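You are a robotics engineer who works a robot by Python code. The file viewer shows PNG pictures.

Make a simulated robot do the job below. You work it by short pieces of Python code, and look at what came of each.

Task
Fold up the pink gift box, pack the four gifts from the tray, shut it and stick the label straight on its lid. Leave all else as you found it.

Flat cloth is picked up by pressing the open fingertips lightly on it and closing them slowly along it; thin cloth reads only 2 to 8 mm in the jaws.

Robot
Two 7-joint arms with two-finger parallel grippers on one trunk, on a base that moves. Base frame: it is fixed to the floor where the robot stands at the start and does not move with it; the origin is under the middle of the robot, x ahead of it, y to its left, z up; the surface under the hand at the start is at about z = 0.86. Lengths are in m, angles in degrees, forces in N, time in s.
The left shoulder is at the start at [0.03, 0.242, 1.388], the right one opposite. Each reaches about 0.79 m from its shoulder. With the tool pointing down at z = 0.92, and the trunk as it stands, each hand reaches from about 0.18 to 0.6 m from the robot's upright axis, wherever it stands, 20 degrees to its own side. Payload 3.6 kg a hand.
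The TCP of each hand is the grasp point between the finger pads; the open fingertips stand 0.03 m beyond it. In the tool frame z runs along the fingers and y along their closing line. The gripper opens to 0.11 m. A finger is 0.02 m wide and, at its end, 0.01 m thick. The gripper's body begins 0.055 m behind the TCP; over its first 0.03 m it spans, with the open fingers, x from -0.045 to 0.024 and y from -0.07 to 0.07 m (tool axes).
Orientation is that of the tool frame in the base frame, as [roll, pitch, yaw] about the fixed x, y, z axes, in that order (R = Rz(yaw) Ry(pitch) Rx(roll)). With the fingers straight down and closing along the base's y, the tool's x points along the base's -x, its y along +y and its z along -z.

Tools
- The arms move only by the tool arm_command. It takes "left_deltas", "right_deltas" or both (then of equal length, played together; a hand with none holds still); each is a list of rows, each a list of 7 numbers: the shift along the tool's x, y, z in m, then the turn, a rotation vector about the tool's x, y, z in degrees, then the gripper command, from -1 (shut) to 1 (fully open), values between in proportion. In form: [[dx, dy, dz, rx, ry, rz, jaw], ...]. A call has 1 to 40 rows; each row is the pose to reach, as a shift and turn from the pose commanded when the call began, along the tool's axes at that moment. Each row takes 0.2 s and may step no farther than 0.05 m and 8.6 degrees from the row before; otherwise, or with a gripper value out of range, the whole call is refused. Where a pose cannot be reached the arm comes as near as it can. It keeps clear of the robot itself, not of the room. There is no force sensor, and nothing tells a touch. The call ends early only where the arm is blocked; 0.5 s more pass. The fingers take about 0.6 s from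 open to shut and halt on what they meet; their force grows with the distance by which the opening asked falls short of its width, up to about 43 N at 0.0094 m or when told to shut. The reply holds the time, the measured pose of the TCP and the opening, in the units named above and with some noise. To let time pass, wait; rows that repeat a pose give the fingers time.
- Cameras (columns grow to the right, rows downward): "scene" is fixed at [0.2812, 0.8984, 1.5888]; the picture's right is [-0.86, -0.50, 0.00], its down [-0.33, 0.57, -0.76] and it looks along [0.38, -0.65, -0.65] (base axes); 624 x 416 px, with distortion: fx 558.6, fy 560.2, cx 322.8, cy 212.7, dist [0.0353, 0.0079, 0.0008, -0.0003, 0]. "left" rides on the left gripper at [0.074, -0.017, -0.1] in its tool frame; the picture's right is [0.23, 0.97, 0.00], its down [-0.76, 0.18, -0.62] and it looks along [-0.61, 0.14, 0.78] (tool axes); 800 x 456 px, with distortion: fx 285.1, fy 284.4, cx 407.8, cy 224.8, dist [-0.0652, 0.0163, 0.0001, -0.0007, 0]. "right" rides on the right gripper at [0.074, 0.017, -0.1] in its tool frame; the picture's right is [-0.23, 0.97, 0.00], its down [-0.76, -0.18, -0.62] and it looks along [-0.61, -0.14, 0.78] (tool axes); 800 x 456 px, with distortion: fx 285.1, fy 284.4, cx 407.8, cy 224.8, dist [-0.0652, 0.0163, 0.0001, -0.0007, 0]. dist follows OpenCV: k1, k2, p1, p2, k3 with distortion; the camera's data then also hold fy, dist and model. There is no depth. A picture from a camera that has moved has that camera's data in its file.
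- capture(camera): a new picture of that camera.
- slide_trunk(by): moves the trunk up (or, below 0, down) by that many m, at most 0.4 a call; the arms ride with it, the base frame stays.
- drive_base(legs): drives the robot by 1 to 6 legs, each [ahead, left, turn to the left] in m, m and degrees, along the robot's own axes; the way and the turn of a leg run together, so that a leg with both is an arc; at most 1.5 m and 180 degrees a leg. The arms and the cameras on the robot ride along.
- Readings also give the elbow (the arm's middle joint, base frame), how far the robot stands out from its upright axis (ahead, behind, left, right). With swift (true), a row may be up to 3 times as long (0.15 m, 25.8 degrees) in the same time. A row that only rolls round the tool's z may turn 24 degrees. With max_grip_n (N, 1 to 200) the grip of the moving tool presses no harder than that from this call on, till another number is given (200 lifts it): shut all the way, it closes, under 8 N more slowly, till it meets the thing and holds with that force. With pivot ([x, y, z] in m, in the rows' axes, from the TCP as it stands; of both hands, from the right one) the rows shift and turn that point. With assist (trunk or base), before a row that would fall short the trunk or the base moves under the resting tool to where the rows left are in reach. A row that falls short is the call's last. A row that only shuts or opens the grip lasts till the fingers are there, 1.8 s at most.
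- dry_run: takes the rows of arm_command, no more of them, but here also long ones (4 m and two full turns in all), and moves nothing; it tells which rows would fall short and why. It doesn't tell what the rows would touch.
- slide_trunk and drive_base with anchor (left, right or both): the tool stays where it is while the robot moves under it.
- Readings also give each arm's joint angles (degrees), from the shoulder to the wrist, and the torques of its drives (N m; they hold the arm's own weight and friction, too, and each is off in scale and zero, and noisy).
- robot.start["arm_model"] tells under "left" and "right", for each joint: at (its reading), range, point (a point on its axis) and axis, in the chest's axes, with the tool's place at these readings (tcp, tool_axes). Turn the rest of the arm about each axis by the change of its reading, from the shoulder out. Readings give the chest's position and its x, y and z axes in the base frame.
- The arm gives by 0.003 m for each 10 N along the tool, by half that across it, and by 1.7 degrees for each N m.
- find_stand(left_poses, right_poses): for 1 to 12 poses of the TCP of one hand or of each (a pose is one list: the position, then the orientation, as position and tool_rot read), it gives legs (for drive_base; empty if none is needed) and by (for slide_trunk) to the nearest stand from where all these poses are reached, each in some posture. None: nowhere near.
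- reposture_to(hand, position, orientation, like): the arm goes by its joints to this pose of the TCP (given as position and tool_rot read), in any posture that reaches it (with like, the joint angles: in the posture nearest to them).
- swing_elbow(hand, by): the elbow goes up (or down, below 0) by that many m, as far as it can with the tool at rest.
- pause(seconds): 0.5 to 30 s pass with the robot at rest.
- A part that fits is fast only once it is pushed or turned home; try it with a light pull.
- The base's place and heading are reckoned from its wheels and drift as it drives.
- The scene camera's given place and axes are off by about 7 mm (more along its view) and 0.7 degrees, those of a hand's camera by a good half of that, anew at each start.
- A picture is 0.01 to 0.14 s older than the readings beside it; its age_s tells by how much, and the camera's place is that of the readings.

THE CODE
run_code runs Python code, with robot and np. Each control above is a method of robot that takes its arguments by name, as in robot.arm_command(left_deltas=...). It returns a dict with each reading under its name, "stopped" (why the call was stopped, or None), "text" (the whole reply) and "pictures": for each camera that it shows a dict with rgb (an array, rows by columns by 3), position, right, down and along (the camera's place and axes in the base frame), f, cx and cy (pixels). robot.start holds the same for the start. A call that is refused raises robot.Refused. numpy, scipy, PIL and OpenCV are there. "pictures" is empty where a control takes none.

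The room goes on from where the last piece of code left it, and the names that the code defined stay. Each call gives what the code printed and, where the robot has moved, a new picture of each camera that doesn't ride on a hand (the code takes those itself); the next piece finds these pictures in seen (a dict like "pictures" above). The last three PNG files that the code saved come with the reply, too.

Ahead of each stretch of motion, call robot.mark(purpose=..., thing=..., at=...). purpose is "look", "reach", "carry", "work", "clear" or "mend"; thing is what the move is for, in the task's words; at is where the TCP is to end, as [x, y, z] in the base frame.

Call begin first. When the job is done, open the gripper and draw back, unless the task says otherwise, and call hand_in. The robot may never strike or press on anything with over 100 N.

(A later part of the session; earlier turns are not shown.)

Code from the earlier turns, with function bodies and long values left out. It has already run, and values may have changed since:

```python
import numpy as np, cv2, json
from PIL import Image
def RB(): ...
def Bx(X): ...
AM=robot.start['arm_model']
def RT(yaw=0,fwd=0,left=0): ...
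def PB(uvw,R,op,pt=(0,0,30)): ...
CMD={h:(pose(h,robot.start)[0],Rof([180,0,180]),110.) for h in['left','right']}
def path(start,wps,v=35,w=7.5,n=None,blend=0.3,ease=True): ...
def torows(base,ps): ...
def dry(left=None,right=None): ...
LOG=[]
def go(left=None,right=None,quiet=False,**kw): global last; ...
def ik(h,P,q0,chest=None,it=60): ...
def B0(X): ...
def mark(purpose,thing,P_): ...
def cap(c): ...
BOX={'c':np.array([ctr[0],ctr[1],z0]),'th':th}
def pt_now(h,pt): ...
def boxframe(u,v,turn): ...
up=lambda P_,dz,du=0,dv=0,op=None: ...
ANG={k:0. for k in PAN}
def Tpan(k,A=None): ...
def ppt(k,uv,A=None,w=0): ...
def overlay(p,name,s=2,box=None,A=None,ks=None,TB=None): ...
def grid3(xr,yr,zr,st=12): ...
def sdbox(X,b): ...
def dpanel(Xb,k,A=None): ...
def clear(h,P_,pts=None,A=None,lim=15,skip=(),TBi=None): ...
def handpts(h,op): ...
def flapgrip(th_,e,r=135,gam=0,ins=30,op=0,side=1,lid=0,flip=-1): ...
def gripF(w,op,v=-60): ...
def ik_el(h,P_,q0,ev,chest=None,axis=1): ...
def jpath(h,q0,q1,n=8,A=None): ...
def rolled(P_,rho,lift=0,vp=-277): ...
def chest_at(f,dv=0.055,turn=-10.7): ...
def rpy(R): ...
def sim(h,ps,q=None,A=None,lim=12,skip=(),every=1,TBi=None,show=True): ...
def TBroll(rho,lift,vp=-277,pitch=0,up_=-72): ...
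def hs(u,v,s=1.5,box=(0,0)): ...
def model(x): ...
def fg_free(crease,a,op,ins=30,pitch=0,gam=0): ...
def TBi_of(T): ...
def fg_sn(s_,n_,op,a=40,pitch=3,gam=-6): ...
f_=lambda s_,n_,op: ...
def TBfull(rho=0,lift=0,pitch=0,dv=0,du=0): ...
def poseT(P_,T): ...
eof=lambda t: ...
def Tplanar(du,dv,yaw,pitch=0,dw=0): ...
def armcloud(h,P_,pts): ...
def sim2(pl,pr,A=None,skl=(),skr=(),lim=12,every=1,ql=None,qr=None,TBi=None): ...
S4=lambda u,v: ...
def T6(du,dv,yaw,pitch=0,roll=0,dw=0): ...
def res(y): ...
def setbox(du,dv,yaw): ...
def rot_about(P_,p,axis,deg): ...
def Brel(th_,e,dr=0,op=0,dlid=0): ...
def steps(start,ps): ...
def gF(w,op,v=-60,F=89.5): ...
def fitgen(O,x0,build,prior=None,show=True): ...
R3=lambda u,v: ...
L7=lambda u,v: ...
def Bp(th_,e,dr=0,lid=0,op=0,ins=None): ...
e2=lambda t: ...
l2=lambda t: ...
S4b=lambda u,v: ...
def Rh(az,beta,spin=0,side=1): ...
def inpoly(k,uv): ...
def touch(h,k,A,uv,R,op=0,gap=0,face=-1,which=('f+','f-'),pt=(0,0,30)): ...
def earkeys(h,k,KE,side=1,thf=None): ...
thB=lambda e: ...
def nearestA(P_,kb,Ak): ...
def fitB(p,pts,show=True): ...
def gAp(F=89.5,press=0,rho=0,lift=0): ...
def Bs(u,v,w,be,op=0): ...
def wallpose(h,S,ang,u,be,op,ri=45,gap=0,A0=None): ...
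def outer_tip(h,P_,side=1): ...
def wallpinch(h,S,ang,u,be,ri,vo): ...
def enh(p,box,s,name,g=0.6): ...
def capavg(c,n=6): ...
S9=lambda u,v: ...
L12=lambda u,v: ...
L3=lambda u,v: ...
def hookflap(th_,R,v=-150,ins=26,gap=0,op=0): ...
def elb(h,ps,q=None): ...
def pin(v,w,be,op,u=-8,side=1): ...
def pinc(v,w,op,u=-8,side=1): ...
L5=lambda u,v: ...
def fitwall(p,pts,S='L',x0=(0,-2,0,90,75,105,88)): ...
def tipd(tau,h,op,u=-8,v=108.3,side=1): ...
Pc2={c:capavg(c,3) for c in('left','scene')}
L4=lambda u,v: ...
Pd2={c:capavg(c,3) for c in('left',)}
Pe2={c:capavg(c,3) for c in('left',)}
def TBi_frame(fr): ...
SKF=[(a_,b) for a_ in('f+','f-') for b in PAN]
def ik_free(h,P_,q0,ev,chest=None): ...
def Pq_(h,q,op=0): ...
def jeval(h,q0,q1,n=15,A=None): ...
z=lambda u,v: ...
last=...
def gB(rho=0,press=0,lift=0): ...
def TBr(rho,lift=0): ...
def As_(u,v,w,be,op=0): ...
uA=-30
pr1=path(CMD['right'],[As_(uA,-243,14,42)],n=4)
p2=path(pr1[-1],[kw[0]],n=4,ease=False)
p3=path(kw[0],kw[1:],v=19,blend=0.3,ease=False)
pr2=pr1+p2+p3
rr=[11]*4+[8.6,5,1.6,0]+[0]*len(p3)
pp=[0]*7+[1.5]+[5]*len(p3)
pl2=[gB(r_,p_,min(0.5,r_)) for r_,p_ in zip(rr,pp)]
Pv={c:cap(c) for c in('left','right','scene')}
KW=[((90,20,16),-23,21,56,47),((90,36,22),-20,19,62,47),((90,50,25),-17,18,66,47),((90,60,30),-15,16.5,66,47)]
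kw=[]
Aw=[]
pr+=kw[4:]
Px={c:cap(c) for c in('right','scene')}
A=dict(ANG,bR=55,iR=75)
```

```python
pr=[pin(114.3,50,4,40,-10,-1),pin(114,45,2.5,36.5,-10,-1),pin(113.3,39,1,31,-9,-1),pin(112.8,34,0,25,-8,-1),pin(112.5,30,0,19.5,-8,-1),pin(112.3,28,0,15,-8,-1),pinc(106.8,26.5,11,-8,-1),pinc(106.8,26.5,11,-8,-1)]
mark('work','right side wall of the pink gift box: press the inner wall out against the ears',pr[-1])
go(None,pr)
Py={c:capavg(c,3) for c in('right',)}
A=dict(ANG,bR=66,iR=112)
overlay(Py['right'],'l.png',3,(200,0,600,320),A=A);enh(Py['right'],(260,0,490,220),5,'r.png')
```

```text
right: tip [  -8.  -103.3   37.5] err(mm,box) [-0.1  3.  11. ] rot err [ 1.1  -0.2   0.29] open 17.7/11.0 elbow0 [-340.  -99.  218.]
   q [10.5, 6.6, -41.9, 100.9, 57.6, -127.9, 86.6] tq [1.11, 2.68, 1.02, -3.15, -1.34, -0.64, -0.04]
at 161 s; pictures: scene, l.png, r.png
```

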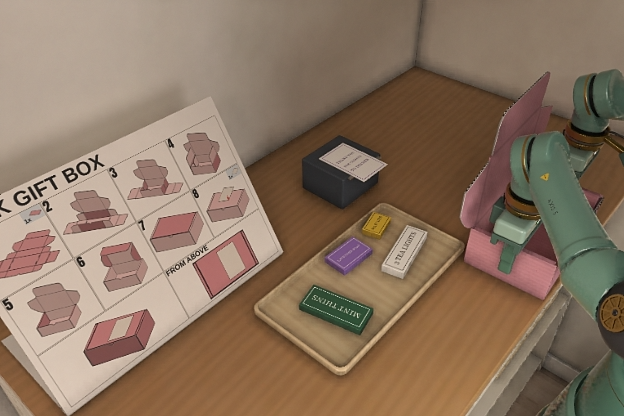

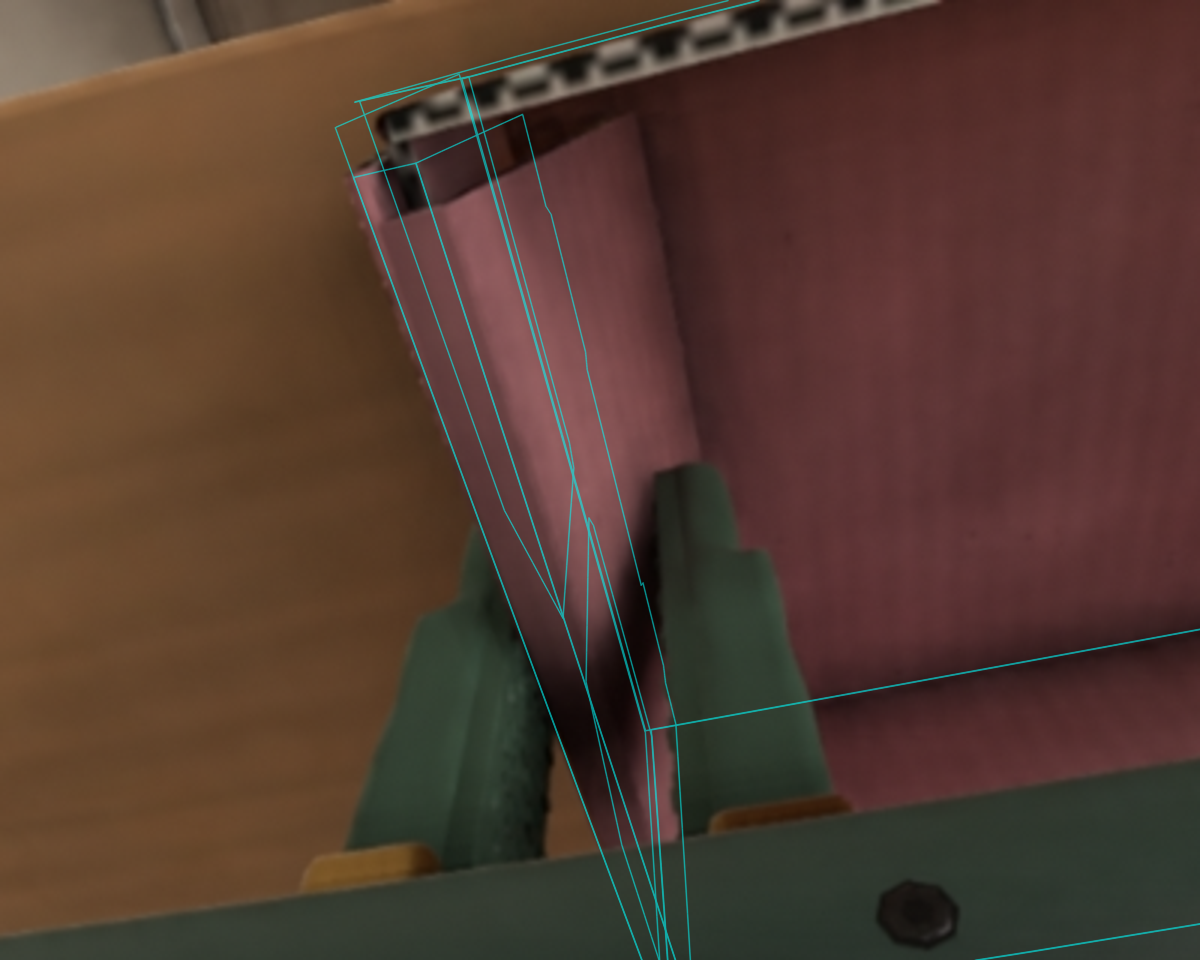

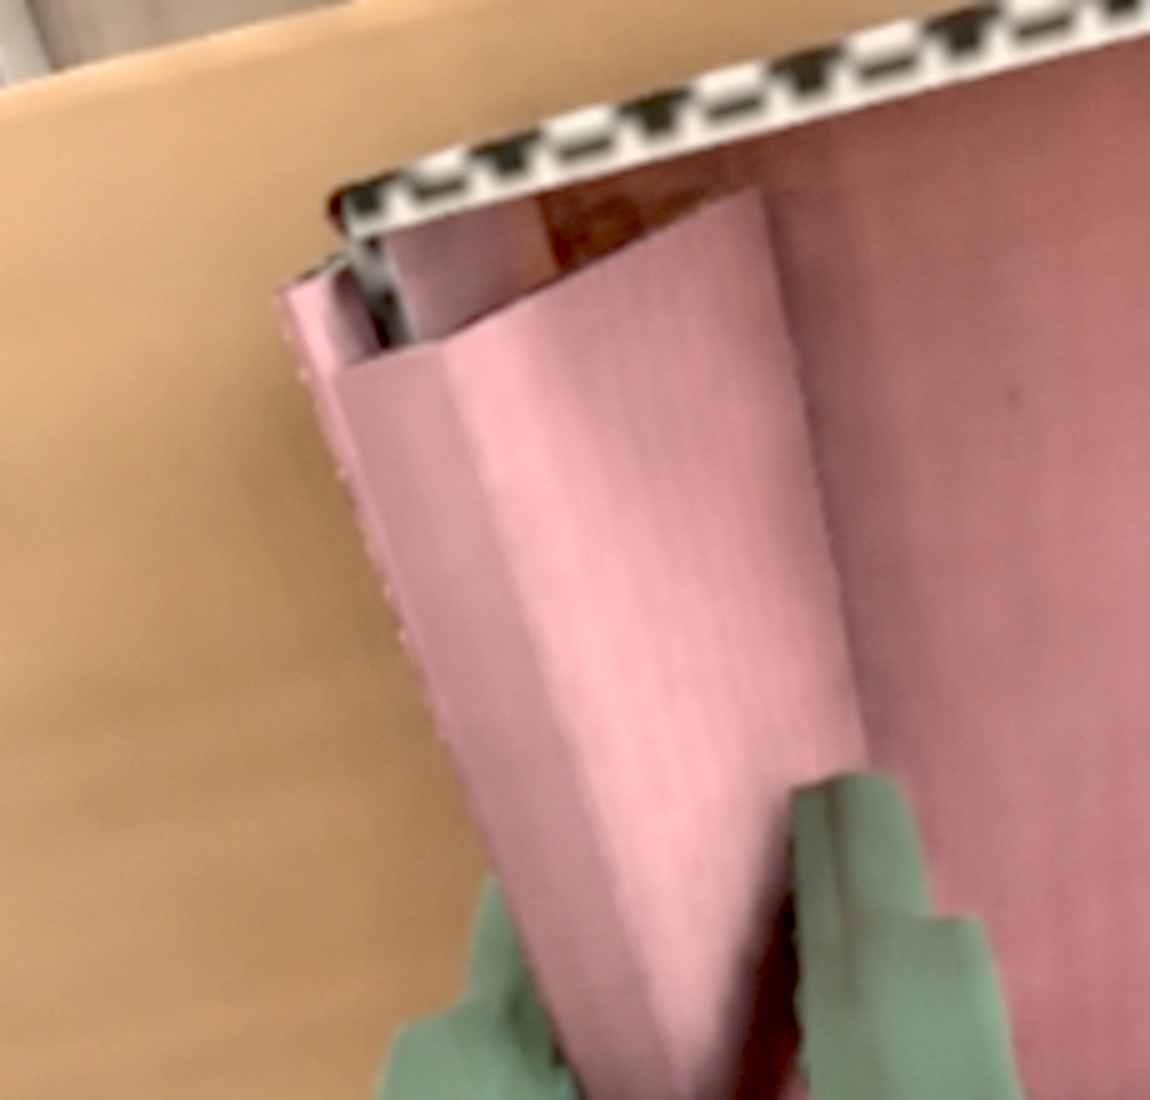

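```python
R5=lambda u,v:hs(u,v,5,(260,0))
p=Py['right']
O=[(p,'oR',(-72.7,-191.6,-2),R5(283,292)),(p,'bR',(-68.8,-191.6,-2),R5(338,372)),(p,'bR',(-68.8,-198.4,-2),R5(443,342)),(p,'iR',(-65.5,-273.5,-2),R5(760,187)),(p,'F',(-148.8,-110.8,-2),R5(330,208)),(p,'base',(-72,-108,0),R5(548,225))]
x=fitgen(O[:5],[2,2,90,70,95,88],lambda x:(dict(ANG,oR=x[2],bR=x[3],iR=x[4],F=x[5]),T6(x[0],x[1],0)),lambda x:[0.5*(x[2]-90)])
A=dict(ANG,oR=x[2],bR=x[3],iR=x[4],F=x[5]);T=T6(x[0],x[1],0)
print('tab',T(ppt('iR',[(-38,-277.5)],A,-1)).round(1),'edge',T(ppt('iR',[(-60,-273.5)],A,-1)).round(1))
overlay(p,'l.png',5,(260,0,490,220),A=A,TB=T,ks=['base','F','oR','bR','iR','eFR'])
enh(p,(330,20,460,170),8,'r.png',0.45)
```

```text
[ 3.7  1.3 90.4 73.5 94.  88.8] res [ 0.4 -0.2 -1.2 -0.4  0.7  0.5  0.1  0.3  0.  -0.   0.2]
tab [[-34.3 -86.5   3.8]] edge [[-56.3 -87.4   7.7]]
at 161 s; pictures: l.png, r.png
```

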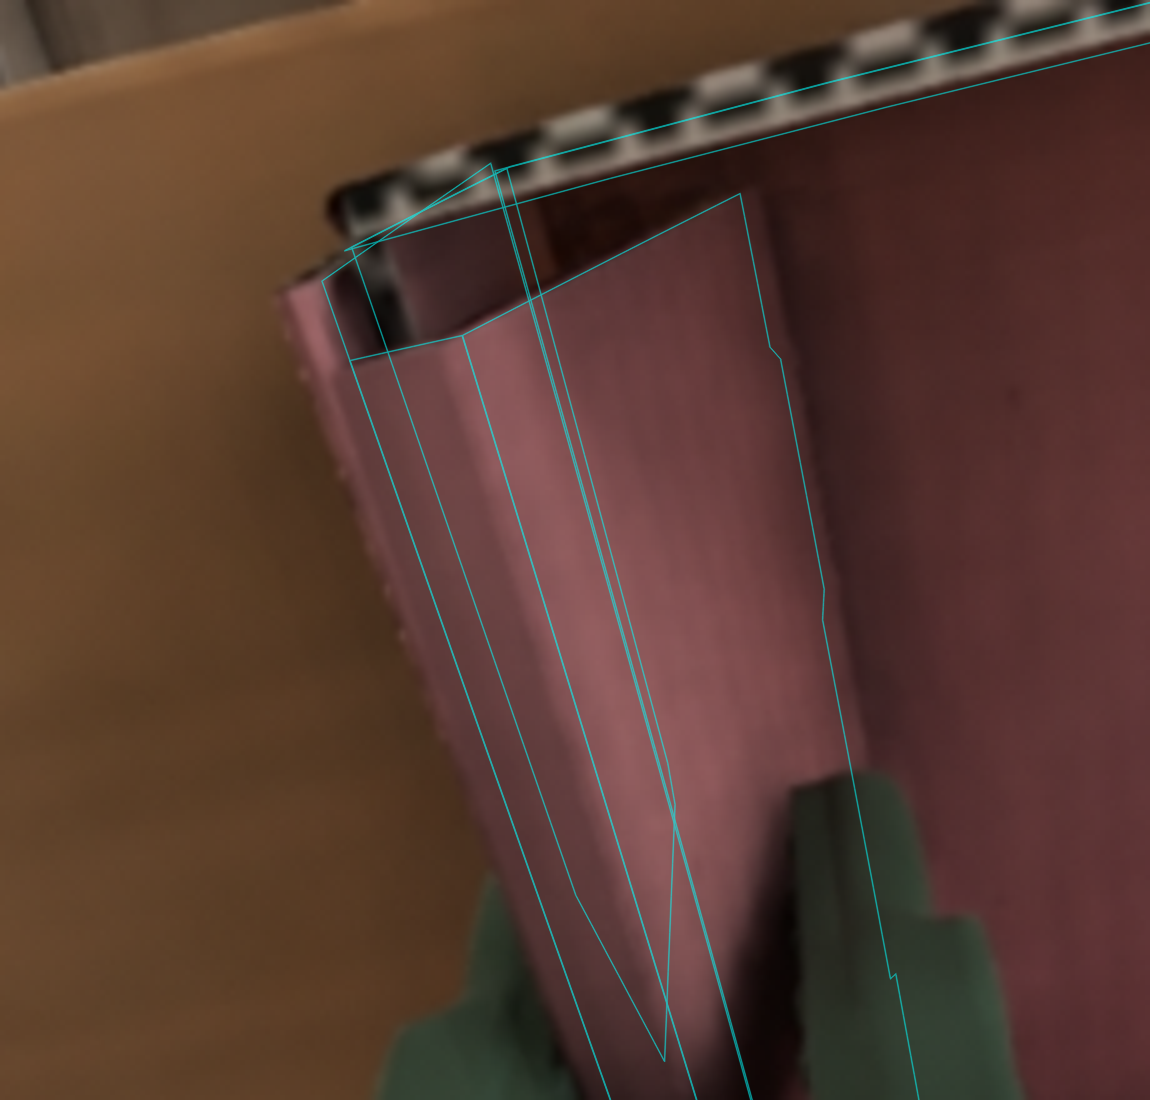

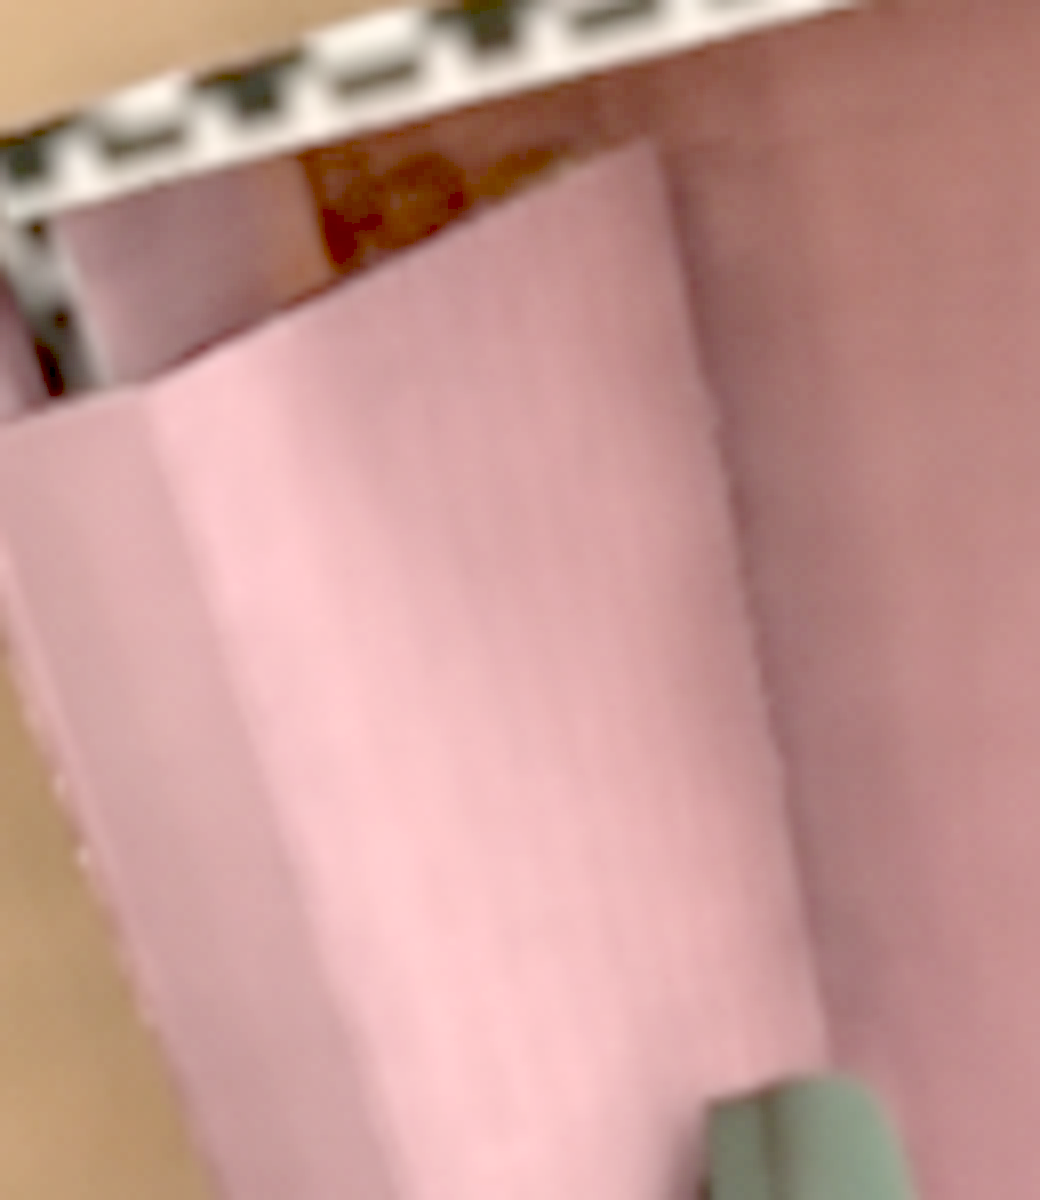

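```python
pr=[pinc(105.3,36,11,-8,-1),pinc(106,40,11,-8,-1),pinc(107,40,8,-8,-1),pinc(107.3,39,8,-8,-1)]
mark('work','right side wall of the pink gift box: press the inner wall out against the ears',pr[-1])
go(None,pr)
Py={c:capavg(c,3) for c in('right',)}
A=dict(ANG,bR=66,iR=112)
overlay(Py['right'],'l.png',3,(200,0,600,320),A=A,TB=T6(2.5,1,0));enh(Py['right'],(260,0,490,220),5,'r.png')
```

```text
right: tip [  -7.6 -107.9   39.4] err(mm,box) [ 0.5 -0.8  0.4] rot err [0.4  0.1  0.09] open 10.7/8.0 elbow0 [-340.  -97.  221.]
   q [10.1, 6.2, -41.2, 101.5, 58.2, -130.4, 87.7] tq [5.96, -3.12, 0.92, 4.07, -0.04, 0.0, 0.1]
at 162 s; pictures: scene, l.png, r.png
```

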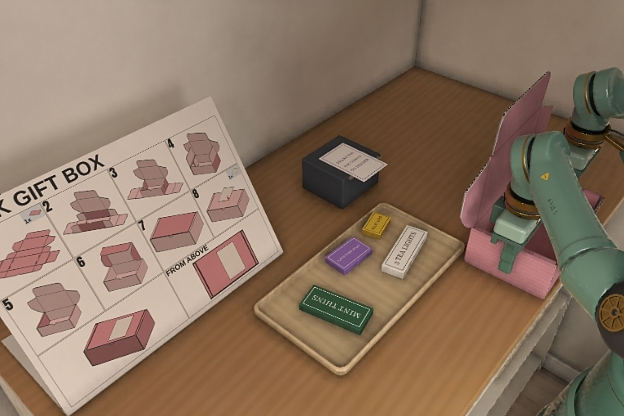

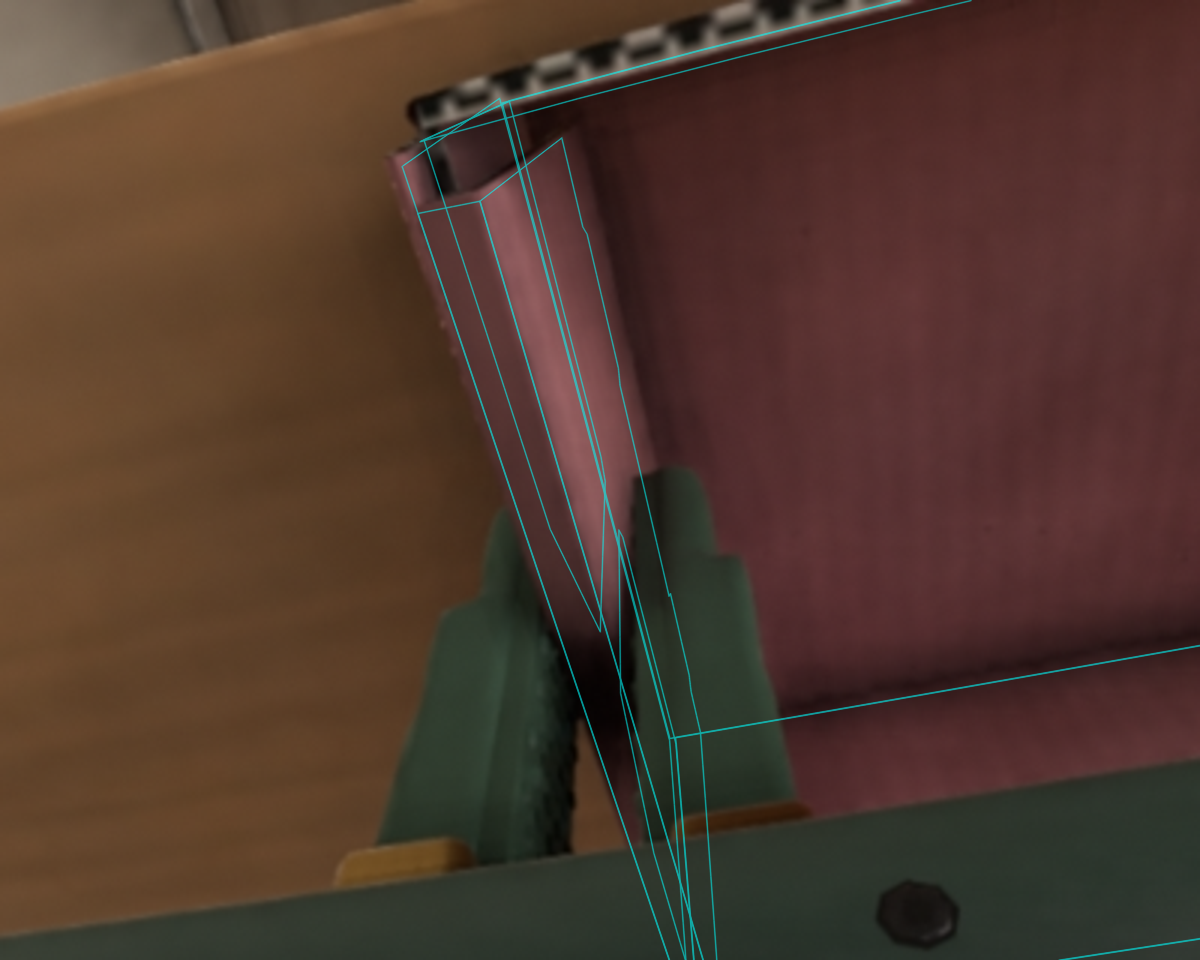

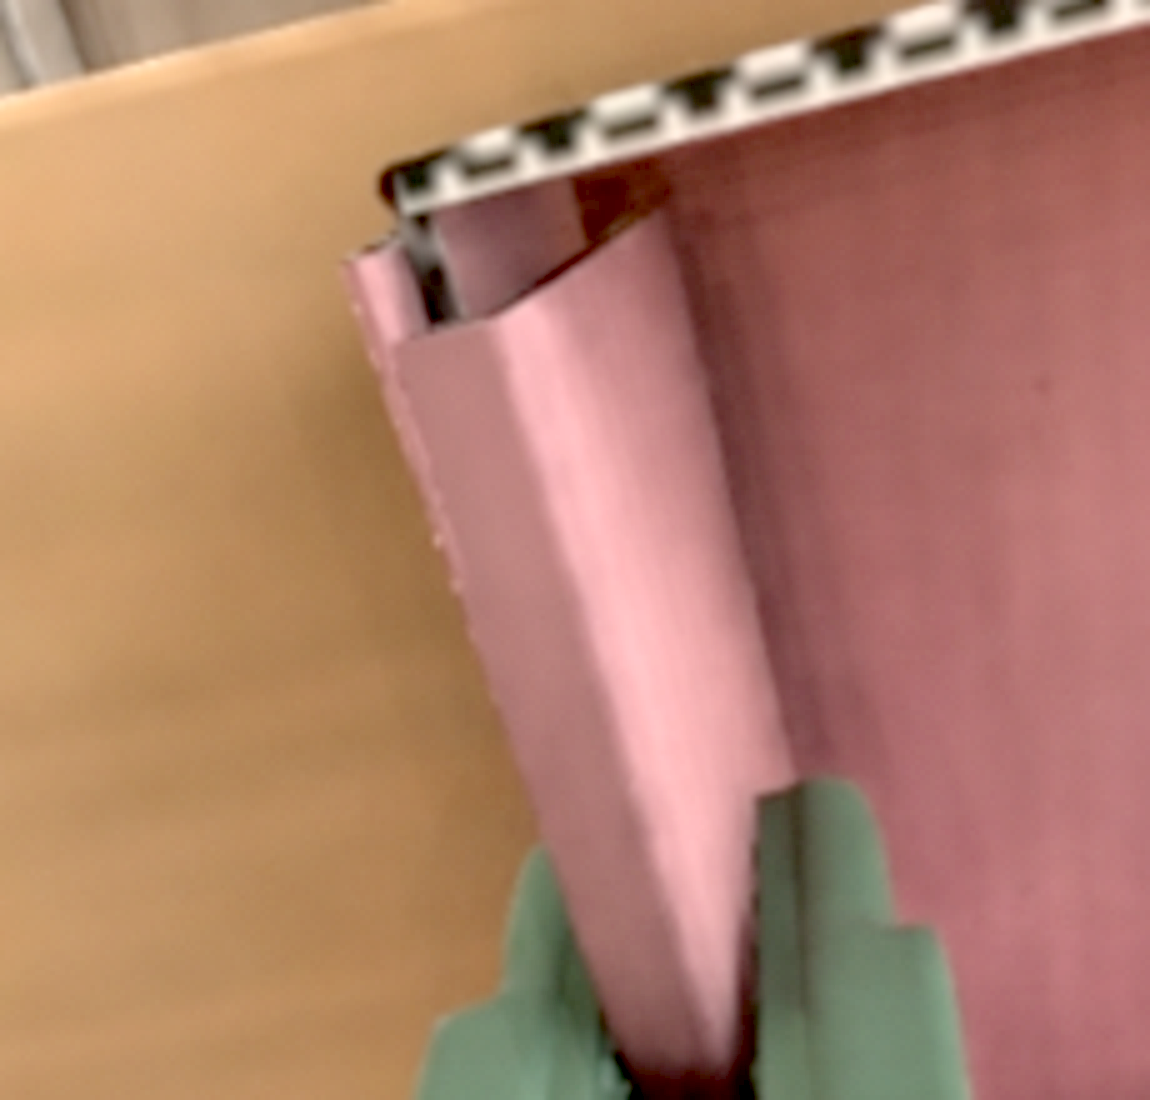

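```python
td=lambda tau,h,op,u:tipd(tau,h,op,u,107.6,-1)
pr=[pinc(107.6,39,2.5,-8,-1)]*2
pr2=[td(0,38,8.4,-8),td(2,32,8.4,-7.5),td(6,26,8.4,-7),td(11,22,8.4,-6),td(16,19,8.4,-5),td(21,16,8.4,-3.5),td(22,12,8.4,-3),td(22,8,8.4,-3),td(22,4,8.4,-3),td(22.5,1,8.4,-3),td(22.5,1,8.4,-3)]
ANG.update(bR=66,iR=113)
sim2(None,pr+pr2,ANG,skl=SKF,skr=[(a_,b) for a_ in('f+','f-') for b in('oR','bR','iR','eFR','eBR')],lim=12,every=3)
print(dry(None,pr+pr2))
mark('work','right side wall of the pink gift box: press its top down until the tabs drop',pr2[-1])
go(None,pr)
go(None,pr2);print('palm corner',pt_now('right',(24,0,-55)),'tip corner',pt_now('right',(10,0,30)))
Pz={c:capavg(c,3) for c in('right',)}
overlay(Pz['right'],'l.png',1.5,A=dict(ANG,bR=82,iR=98),TB=T6(2,1,0));enh(Pz['right'],(260,100,490,300),5,'r.png')
```

```text
2 |L [  2 109  21] e0 dq0 m38j4 el514 {} |R [  -8 -108   38] e0 dq0 m29j2 el-97 {} hh78
 5 |L [  2 109  21] e0 dq0 m38j4 el514 {} |R [  -6 -108   22] e0 dq7 m35j2 el-127 {} hh78
 8 |L [  2 109  21] e0 dq0 m38j4 el514 {} |R [  -3 -108   12] e0 dq2 m38j4 el-149 {'f+:table': 10, 'f+:base': 8, 'f-:table': 10, 'f-:base': 8, 'body:eFR': 8, 'body:oR': 3, 'body:bR': 0, 'body:iR': 1} hh78
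 9 |L [  2 109  21] e0 dq0 m38j4 el514 {} |R [  -3 -108    8] e0 dq1 m39j4 el-149 {'f+:table': 6, 'f+:base': 4, 'f-:table': 6, 'f-:base': 4, 'body:eFR': 5, 'body:oR': 2, 'body:bR': 0, 'body:iR': 1} hh78
10 |L [  2 109  21] e0 dq0 m38j4 el514 {} |R [  -3 -108    4] e0 dq1 m40j2 el-149 {'f+:table': 2, 'f+:base': 0, 'f-:table': 2, 'f-:base': 0, 'body:eFR': 3, 'body:oR': 2, 'body:bR': 0, 'body:iR': 1} hh78
11 |L [  2 109  21] e0 dq0 m38j4 el514 {} |R [  -3 -108    1] e0 dq1 m40j2 el-150 {'f+:table': -1, 'f+:base': 0, 'f-:table': -1, 'f-:base': 0, 'body:eFR': 3, 'body:oR': 2, 'body:bR': 0, 'body:iR': 1} hh78
12 |L [  2 109  21] e0 dq0 m38j4 el514 {} |R [  -3 -108    1] e0 dq0 m40j2 el-150 {'f+:table': -1, 'f+:base': 0, 'f-:table': -1, 'f-:base': 0, 'body:eFR': 3, 'body:oR': 2, 'body:bR': 0, 'body:iR': 1} hh78
every row is in reach
right: tip [  -6.5 -108.9   40. ] err(mm,box) [ 1.4 -1.2  1. ] rot err [-0.3  -0.2   0.19] open 8.6/2.5 elbow0 [-345.  -98.  221.]
   q [10.2, 6.1, -41.4, 101.5, 57.9, -130.8, 87.9] tq [5.91, -4.13, 0.62, 4.38, 0.25, 0.37, 0.07]
right: tip [  -2.4 -107.7    7.1] err(mm,box) [ 0.9 -0.1  6.3] rot err [-0.    0.7   0.09] open 9.8/8.4 elbow0 [-368. -147.  220.]
   q [6.5, 16.5, -56.0, 104.7, 25.0, -97.2, 85.1] tq [1.19, -0.18, 0.33, 0.85, 0.19, 0.24, 0.02]
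palm corner [ -56.3 -107.8   77.2] tip corner [ -11.7 -107.7    3.4]
at 166 s; pictures: scene, l.png, r.png
```

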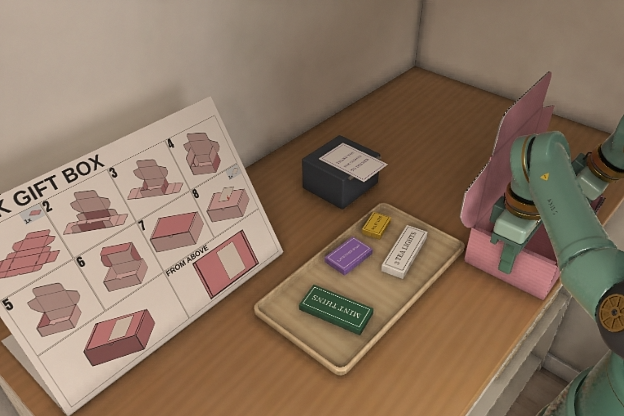

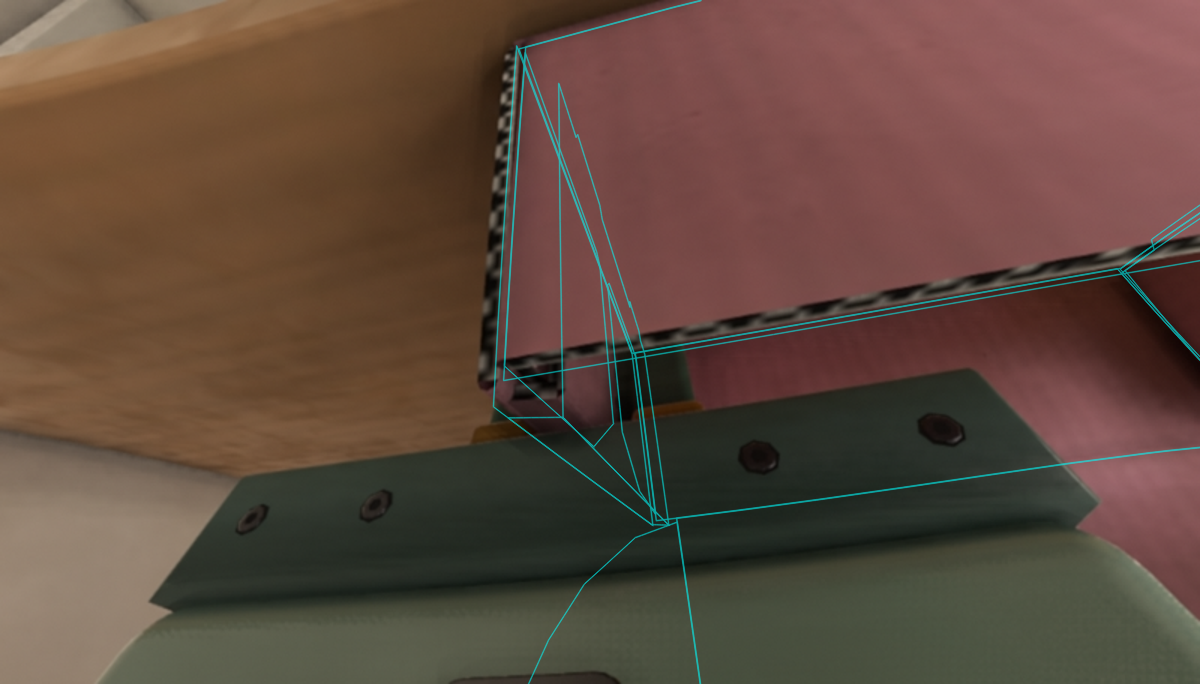

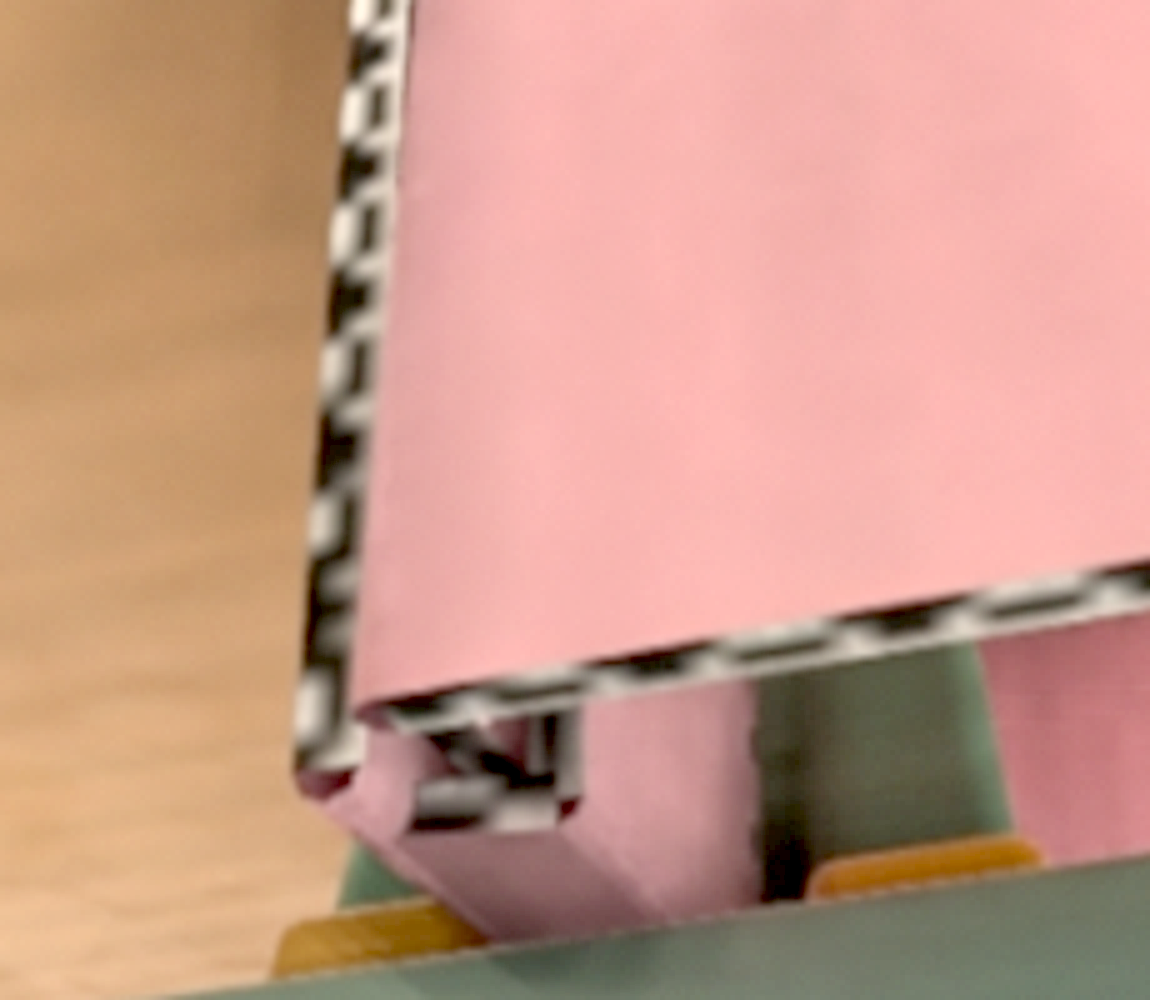

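```python
def side_by(imgs,name):
    h=max(i.shape[0] for i in imgs);Image.fromarray(np.hstack([np.pad(i,((0,h-i.shape[0]),(0,6),(0,0))) for i in imgs])).save(name)
def eh(p,box,s,g=0.7,flip=False):
    im=Image.fromarray(p['rgb']).crop(box);im=np.array(im.resize((im.width*s,im.height*s),Image.BICUBIC)).astype(float)
    im=(np.clip(im/np.percentile(im,99.5),0,1)**g*255).astype(np.uint8);return im[:,::-1] if flip else im
side_by([eh(Pc2['left'],(420,215,500,295),6,flip=True),eh(Pd2['left'],(420,215,500,295),6,flip=True),eh(Pe2['left'],(420,215,500,295),6,flip=True)],'l.png')
side_by([eh(Pz['right'],(315,215,395,295),6)],'r.png')
for t in LOG[-16:]:
    d=dict(l.split(': ',1) for l in t.split('\n') if ': ' in l);print(d['time_s'],d['left_position'],d['left_opening'],d['right_position'],d['right_opening'])
```

```text
127.8 [0.3009, -0.0464, 0.8977] 0.0094 [0.3586, -0.3196, 1.0609] 0.0
129.4 [0.315, -0.0495, 0.9178] 0.0195 [0.359, -0.32, 1.06] 0.0
132.8 [0.3404, 0.1507, 0.9191] 0.0088 [0.5002, -0.3172, 1.1573] 0.0
136.9 [0.3409, 0.1511, 0.9191] 0.0088 [0.5032, -0.1756, 0.9684] 0.0
138.6 [0.3405, 0.1511, 0.919] 0.0088 [0.4198, -0.1382, 0.9072] 0.0
142.8 [0.3404, 0.1512, 0.919] 0.0088 [0.354, -0.0389, 0.9106] 0.0
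144.9 [0.3403, 0.1512, 0.919] 0.0088 [0.3025, -0.128, 0.9162] 0.0
147.0 [0.3401, 0.1511, 0.919] 0.0088 [0.1916, -0.0949, 0.924] 0.0
150.8 [0.3407, 0.1517, 0.9182] 0.0088 [0.2627, -0.0296, 0.9224] 0.0
153.6 [0.3432, 0.163, 0.9224] 0.0088 [0.2555, -0.2545, 0.9063] 0.0
157.2 [0.3411, 0.1512, 0.9175] 0.0088 [0.2823, -0.1015, 1.0108] 0.0455
159.4 [0.3412, 0.1514, 0.9175] 0.0088 [0.303, -0.0514, 0.9506] 0.0437
161.1 [0.3418, 0.1525, 0.918] 0.0088 [0.304, -0.0602, 0.9308] 0.0177
162.3 [0.3425, 0.1518, 0.9191] 0.0088 [0.304, -0.0645, 0.9327] 0.0107
163.3 [0.3425, 0.152, 0.9191] 0.0088 [0.3048, -0.0653, 0.9333] 0.0086
165.6 [0.3422, 0.1522, 0.9191] 0.0088 [0.2981, -0.0633, 0.8983] 0.0098
at 166 s; pictures: l.png, r.png
```

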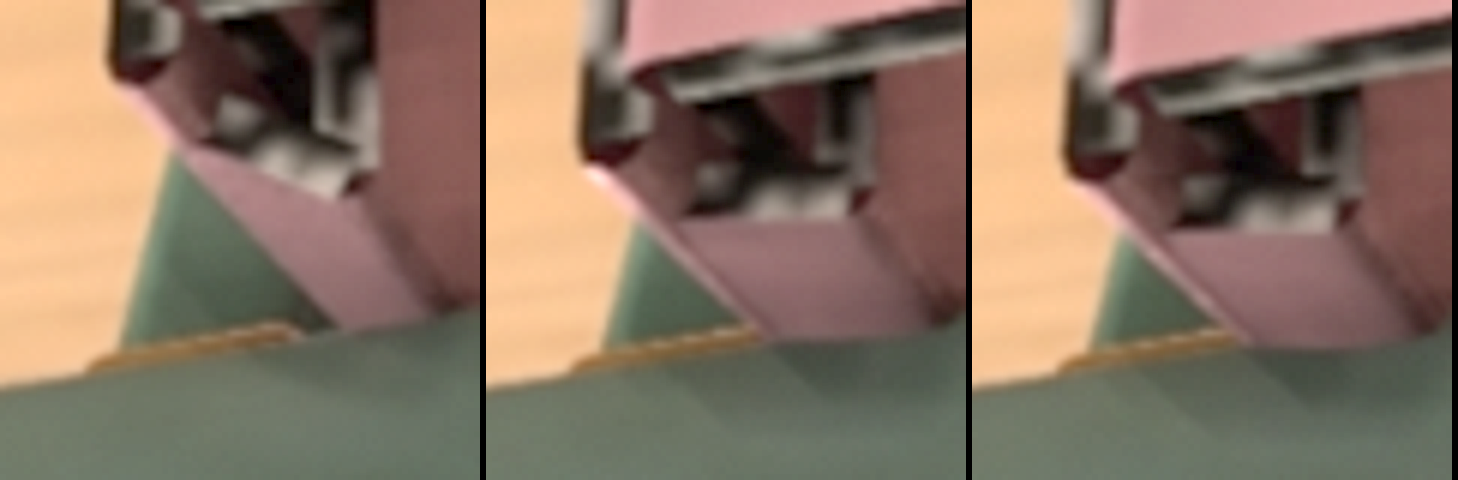

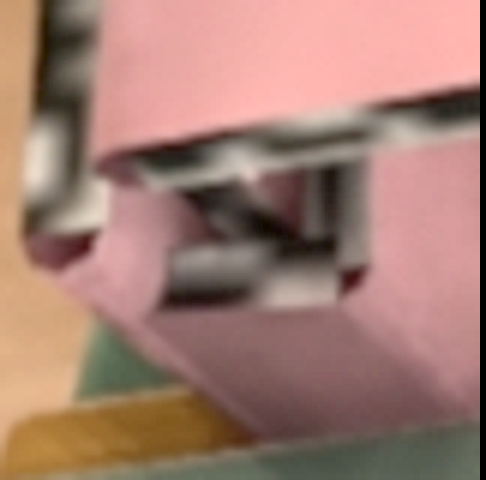

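```python
ANG.update(oR=90,bR=82,iR=98,F=89,B=90,lid=0,dL=0,dR=0)
def panelgrip(k,A,uv,zdir,xdir,op):
    R,t=Tpan(k,A);z=R@np.array([zdir[0],zdir[1],0.]);x=R@np.array([xdir[0],xdir[1],0.])
    return PB(R@np.array([uv[0],uv[1],-1.2])+t,RB()@np.c_[x,np.cross(z,x),z],op)
def fg(side,lid,e,op=0,r=96,d=54,tau=30,back=0,tuck=30):
    A=dict(ANG,lid=lid,dL=e,dR=e,tuck=tuck);c,s=np.cos(np.radians(tau)),np.sin(np.radians(tau))
    return panelgrip('dL' if side>0 else 'dR',A,(149.5+r+back*c,side*(102.5+d+back*s)),(-c,-side*s),(-s,side*c),op),A
def tg(side,phi,op=0,a=32,v=50,gam=35,back=0,lid=0):
    A=dict(ANG,lid=lid,tuck=phi);c,s=np.cos(np.radians(gam)),np.sin(np.radians(gam))
    return panelgrip('tuck',A,(287+a+back*c,side*(v+back*s)),(-c,-side*s),(-s,side*c),op),A
cur=dict(BOX)
def summ(h,ps,q,AA=None,skip=()):
    q=np.array(q,float);rg=np.array(AM[h]['range']);out=[]
    for i,P_ in enumerate(ps):
        q,e,pts=ik(h,P_,q);mg=np.minimum(q-rg[:,0],rg[:,1]-q)
        print('  ',h[0],i,q.round(0).astype(int),f'e{e*1000:.0f} m{mg.min():.0f}j{mg.argmin()+1}','el',B0(pts[3]).round(0),'wr',B0(pts[5]).round(0),clear(h,P_,pts,AA[i] if AA else None,14,skip))
    return q
for uc,vc in((20,85),):
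    BOX.update(boxframe(uc,vc,0))
    try:
        for h,side in(('left',1),('right',-1)):
            q0=last[h+'_joint angles']
            K=[fg(side,0,e) for e in(0,30,60,97)]+[fg(side,l,97) for l in(20,38)]
            sk=[(f,k) for f in('f+','f-') for k in('dL','dR')]
            print(h,'flap');q,e,pts=ik_el(h,K[0][0],[35,10,-10,60,90,-120,0],500 if side>0 else -150);summ(h,[k[0] for k in K],q,[k[1] for k in K],sk)
            K=[tg(side,p) for p in(0,20,40,62)]
            print(h,'tuck');q,e,pts=ik_el(h,K[0][0],[35,10,-10,60,90,-120,0],500 if side>0 else -150);summ(h,[k[0] for k in K],q,[k[1] for k in K],[(f,'tuck') for f in('f+','f-')])
    finally: BOX.update(cur)
```

```text
left flap
   l 0 [ 59  23 -62  67 108 -87 -32] e0 m46j2 el [-155.  500.  378.] wr [ 93. 351. 364.] {}
   l 1 [ 54  32 -66  92  84 -74  12] e0 m52j4 el [-185.  543.  365.] wr [ 11. 330. 364.] {}
   l 2 [ 51  28 -68 103  63 -87  63] e0 m41j4 el [-189.  524.  344.] wr [-49. 271. 364.] {}
   l 3 [  47   10  -67   96   57 -118  113] e0 m33j2 el [-182.  432.  315.] wr [-71. 169. 364.] {}
   l 4 [  41   15  -81  104   27 -111  124] e0 m38j2 el [-214.  453.  288.] wr [-159.  169.  291.] {}
   l 5 [  36   14  -94   96    1 -108  138] e0 m34j7 el [-238.  449.  270.] wr [-213.  169.  203.] {}
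left tuck
   l 0 [ 81  16 -90  66 126 -67 -30] e0 m38j5 el [-111.  462.  467.] wr [ 93. 261. 427.] {}
   l 1 [ 82  25 -97  89  92 -46 -18] e0 m48j2 el [-123.  506.  473.] wr [ 21. 261. 415.] {}
   l 2 [ 73  29 -94 103  48 -45   4] e0 m41j4 el [-142.  528.  434.] wr [-44. 261. 378.] {}
   l 3 [ 56  30 -87 107   7 -48  11] e0 m37j4 el [-181.  534.  361.] wr [-95. 261. 316.] {}
right flap
   r 0 [  42   13    0   64   91 -135  -36] e0 m29j6 el [-190. -150.  314.] wr [  93. -181.  364.] {}
   r 1 [  26   11    3   92   81 -126   -9] e0 m34j2 el [-258. -144.  259.] wr [  11. -160.  364.] {}
   r 2 [  16    3    1  109   58 -119   16] e0 m26j2 el [-306. -101.  230.] wr [ -49. -101.  364.] {}
   r 3 [  12  -11   -8  112   22 -115   47] e0 m12j2 el [-326.  -21.  230.] wr [-71.   1. 364.] {}
   r 4 [ -5   4 -19 119   3 -78  51] e0 m25j4 el [-420.  -95.  212.] wr [-159.    1.  291.] {}
   r 5 [-16   7 -22 111 -35 -42  65] e0 m30j2 el [-479. -111.  220.] wr [-213.    1.  203.] {}
right tuck
   r 0 [  47   14  -19   74  105 -127  -19] e0 m37j6 el [-174. -150.  332.] wr [ 93. -91. 427.] {}
   r 1 [  33   14  -12   96   88 -115  -33] e0 m37j2 el [-228. -151.  280.] wr [ 21. -91. 415.] {}
   r 2 [ 19  10  -6 109  71 -96 -56] e0 m33j2 el [-293. -135.  239.] wr [-43. -91. 378.] {}
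   r 3 [  5   7  -3 113  62 -67 -89] e0 m30j2 el [-365. -117.  217.] wr [-95. -91. 316.] {}
at 166 s; pictures: none, as the robot has not moved
```

```python
import re
def dry_long(h,K):
    rows=torows(CMD[h],K)
    try: return robot.dry_run(**{h+'_deltas':rows})['text']
    except robot.Refused as e: return 'REFUSED '+str(e)
for uc,vc in((-30,105),(-10,105),(10,95)):
    BOX.update(boxframe(uc,vc,0))
    try:
        print(uc,vc)
        P1=PB([5,-63,3],RT(0,fwd=15),60)
        q,e,pts=ik('left',P1,last['left_joint angles']);print('  pack',q.round(0),round(e*1000,1),B0(pts[3]).round(0),B0(pts[5]).round(0))
        print('  pack dry:',dry_long('left',[up(CMD['left'],100),up(P1,100),P1])[:300])
        for h,side in(('left',1),('right',-1)):
            K=[up(CMD[h],100)]+[fg(side,0,e)[0] for e in(0,45,97)]+[fg(side,l,97)[0] for l in(20,38,45)]
            print('  ',h,dry_long(h,K)[:400])
    finally: BOX.update(cur)
```

```text
-30 105
  pack [ 37. -19. -66.  44.  36. -84.  87.] 0.0 [-236.  272.  300.] [-82.  42. 216.]
  pack dry: left hand would fall short: row 2, 3 (row 2: the arm would meet the other arm; short by 0.122 m and 6.0 degrees; another posture of the arm reaches the last pose; with assist the robot looks for a place from which the rows are in reach)
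   left every row is in reach
   right every row is in reach
-10 105
  pack [ 43. -22. -69.  35.  41. -78.  84.] 0.0 [-221.  260.  321.] [-62.  42. 216.]
  pack dry: every row is in reach
   left every row is in reach
   right every row is in reach
10 95
  pack [ 53. -23. -94.  26.  65. -68.  85.] 30.7 [-204.  253.  345.] [-38.  56. 211.]
  pack dry: left hand would fall short: row 3 (row 3: joint 2 at its end (1 is at the shoulder); short by 0.038 m and 0.0 degrees; the last pose is in reach with the trunk moved by -0.1 m; with assist the robot looks for a place from which the rows are in reach)
   left every row is in reach
   right every row is in reach
at 166 s; pictures: scene
```

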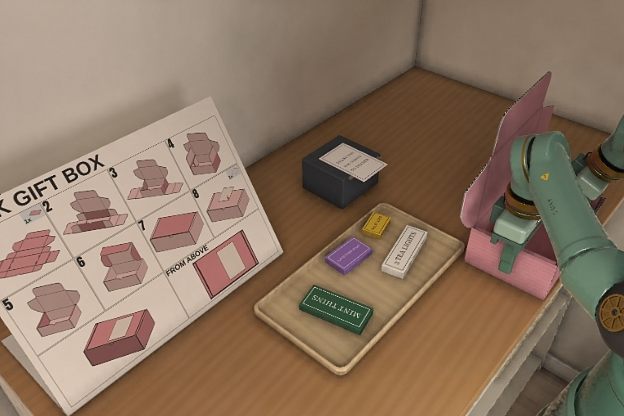

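```python
for uc,vc in((-40,115),(-60,115),(-80,115)):
    BOX.update(boxframe(uc,vc,0))
    try:
        print(uc,vc)
        P1=PB([5,-63,3],RT(0,fwd=15),60)
        q,e,pts=ik('left',P1,last['left_joint angles']);print('  pack',q.round(0),round(e*1000,1),B0(pts[3]).round(0),B0(pts[5]).round(0))
        for h,side in(('left',1),('right',-1)):
            K=[up(CMD[h],100)]+[fg(side,0,e)[0] for e in(0,45,97)]+[fg(side,l,97)[0] for l in(20,38,45)]
            print('  ',h,dry_long(h,K)[:400])
    finally: BOX.update(cur)
```

```text
-40 115
  pack [ 34. -16. -64.  52.  35. -88.  88.] 0.0 [-245.  288.  286.] [-92.  52. 216.]
   left every row is in reach
   right every row is in reach
-60 115
  pack [ 31. -15. -65.  57.  34. -92.  91.] 0.0 [-257.  295.  274.] [-112.   52.  216.]
   left left hand would fall short: row 6, 7 (row 6: the arm would meet the robot's body; short by 0.041 m and 17.0 degrees; another posture of the arm reaches the last pose; with assist the robot looks for a place from which the rows are in reach)
   right every row is in reach
-80 115
  pack [ 28. -14. -65.  62.  33. -95.  93.] 0.0 [-270.  302.  264.] [-132.   52.  216.]
   left left hand would fall short: row 5, 6, 7 (row 5: the arm would meet the robot's body; short by 0.014 m and 6.0 degrees; another posture of the arm reaches the last pose; with assist the robot looks for a place from which the rows are in reach)
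   right every row is in reach
at 166 s; pictures: scene
```

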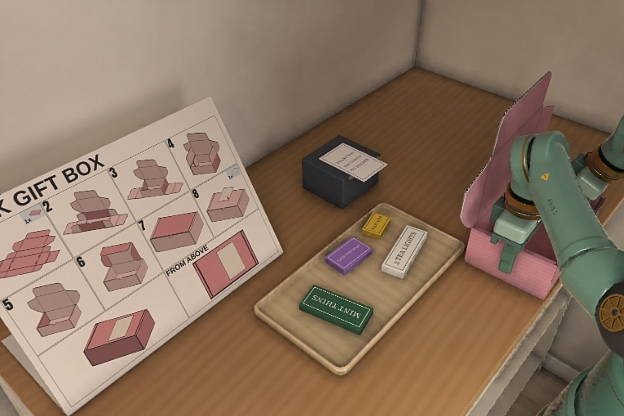

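```python
pr=[td(23,-3,8.4,-3.5)]*2
mark('work','right side wall of the pink gift box: press its top down until the tabs drop',pr[-1])
go(None,pr);print('palm corner',pt_now('right',(24,0,-55)))
tq=lambda tau,h,op,u,v=106.5:tipd(tau,h,op,u,v,-1)
pr=[td(22.5,5,8.4,-3),tq(22,11,22,-3),tq(18,22,26,-3),tq(12,40,28,-3),tq(6,62,30,-3),tq(2,84,30,-3),tq(0,94,30,-3)]
mark('clear','right side wall of the pink gift box',pr[-1])
go(None,pr)
Pf3={c:capavg(c,3) for c in('left','right','scene')}
overlay(Pf3['right'],'l.png',1.5,TB=T6(2,1,0));enh(Pf3['right'],(300,30,560,260),4.5,'r.png');overlay(Pf3['left'],'s.png',1.5,TB=T6(2,1,0))
```

```text
right: tip [  -3.2 -107.5    6. ] err(mm,box) [0.8 0.1 9.2] rot err [ 0.09  1.1  -0.07] open 9.8/8.4 elbow0 [-368. -147.  220.]
   q [6.5, 16.5, -55.9, 104.5, 24.8, -96.8, 85.1] tq [-1.31, 0.67, -0.67, -1.64, 1.0, 0.41, -0.1]
palm corner [ -57.2 -107.5   75.9]
right: tip [  -2.8 -105.9   93.7] err(mm,box) [ 0.2  0.6 -0.3] rot err [-0.    0.1   0.09] open 30.4/30.0 elbow0 [-353.  -48.  219.]
   q [7.2, -3.3, -32.2, 108.4, 65.4, -154.0, 95.0] tq [6.55, -4.15, 0.41, 5.59, 0.05, -0.06, 0.0]
at 168 s; pictures: scene, l.png, r.png, s.png
```

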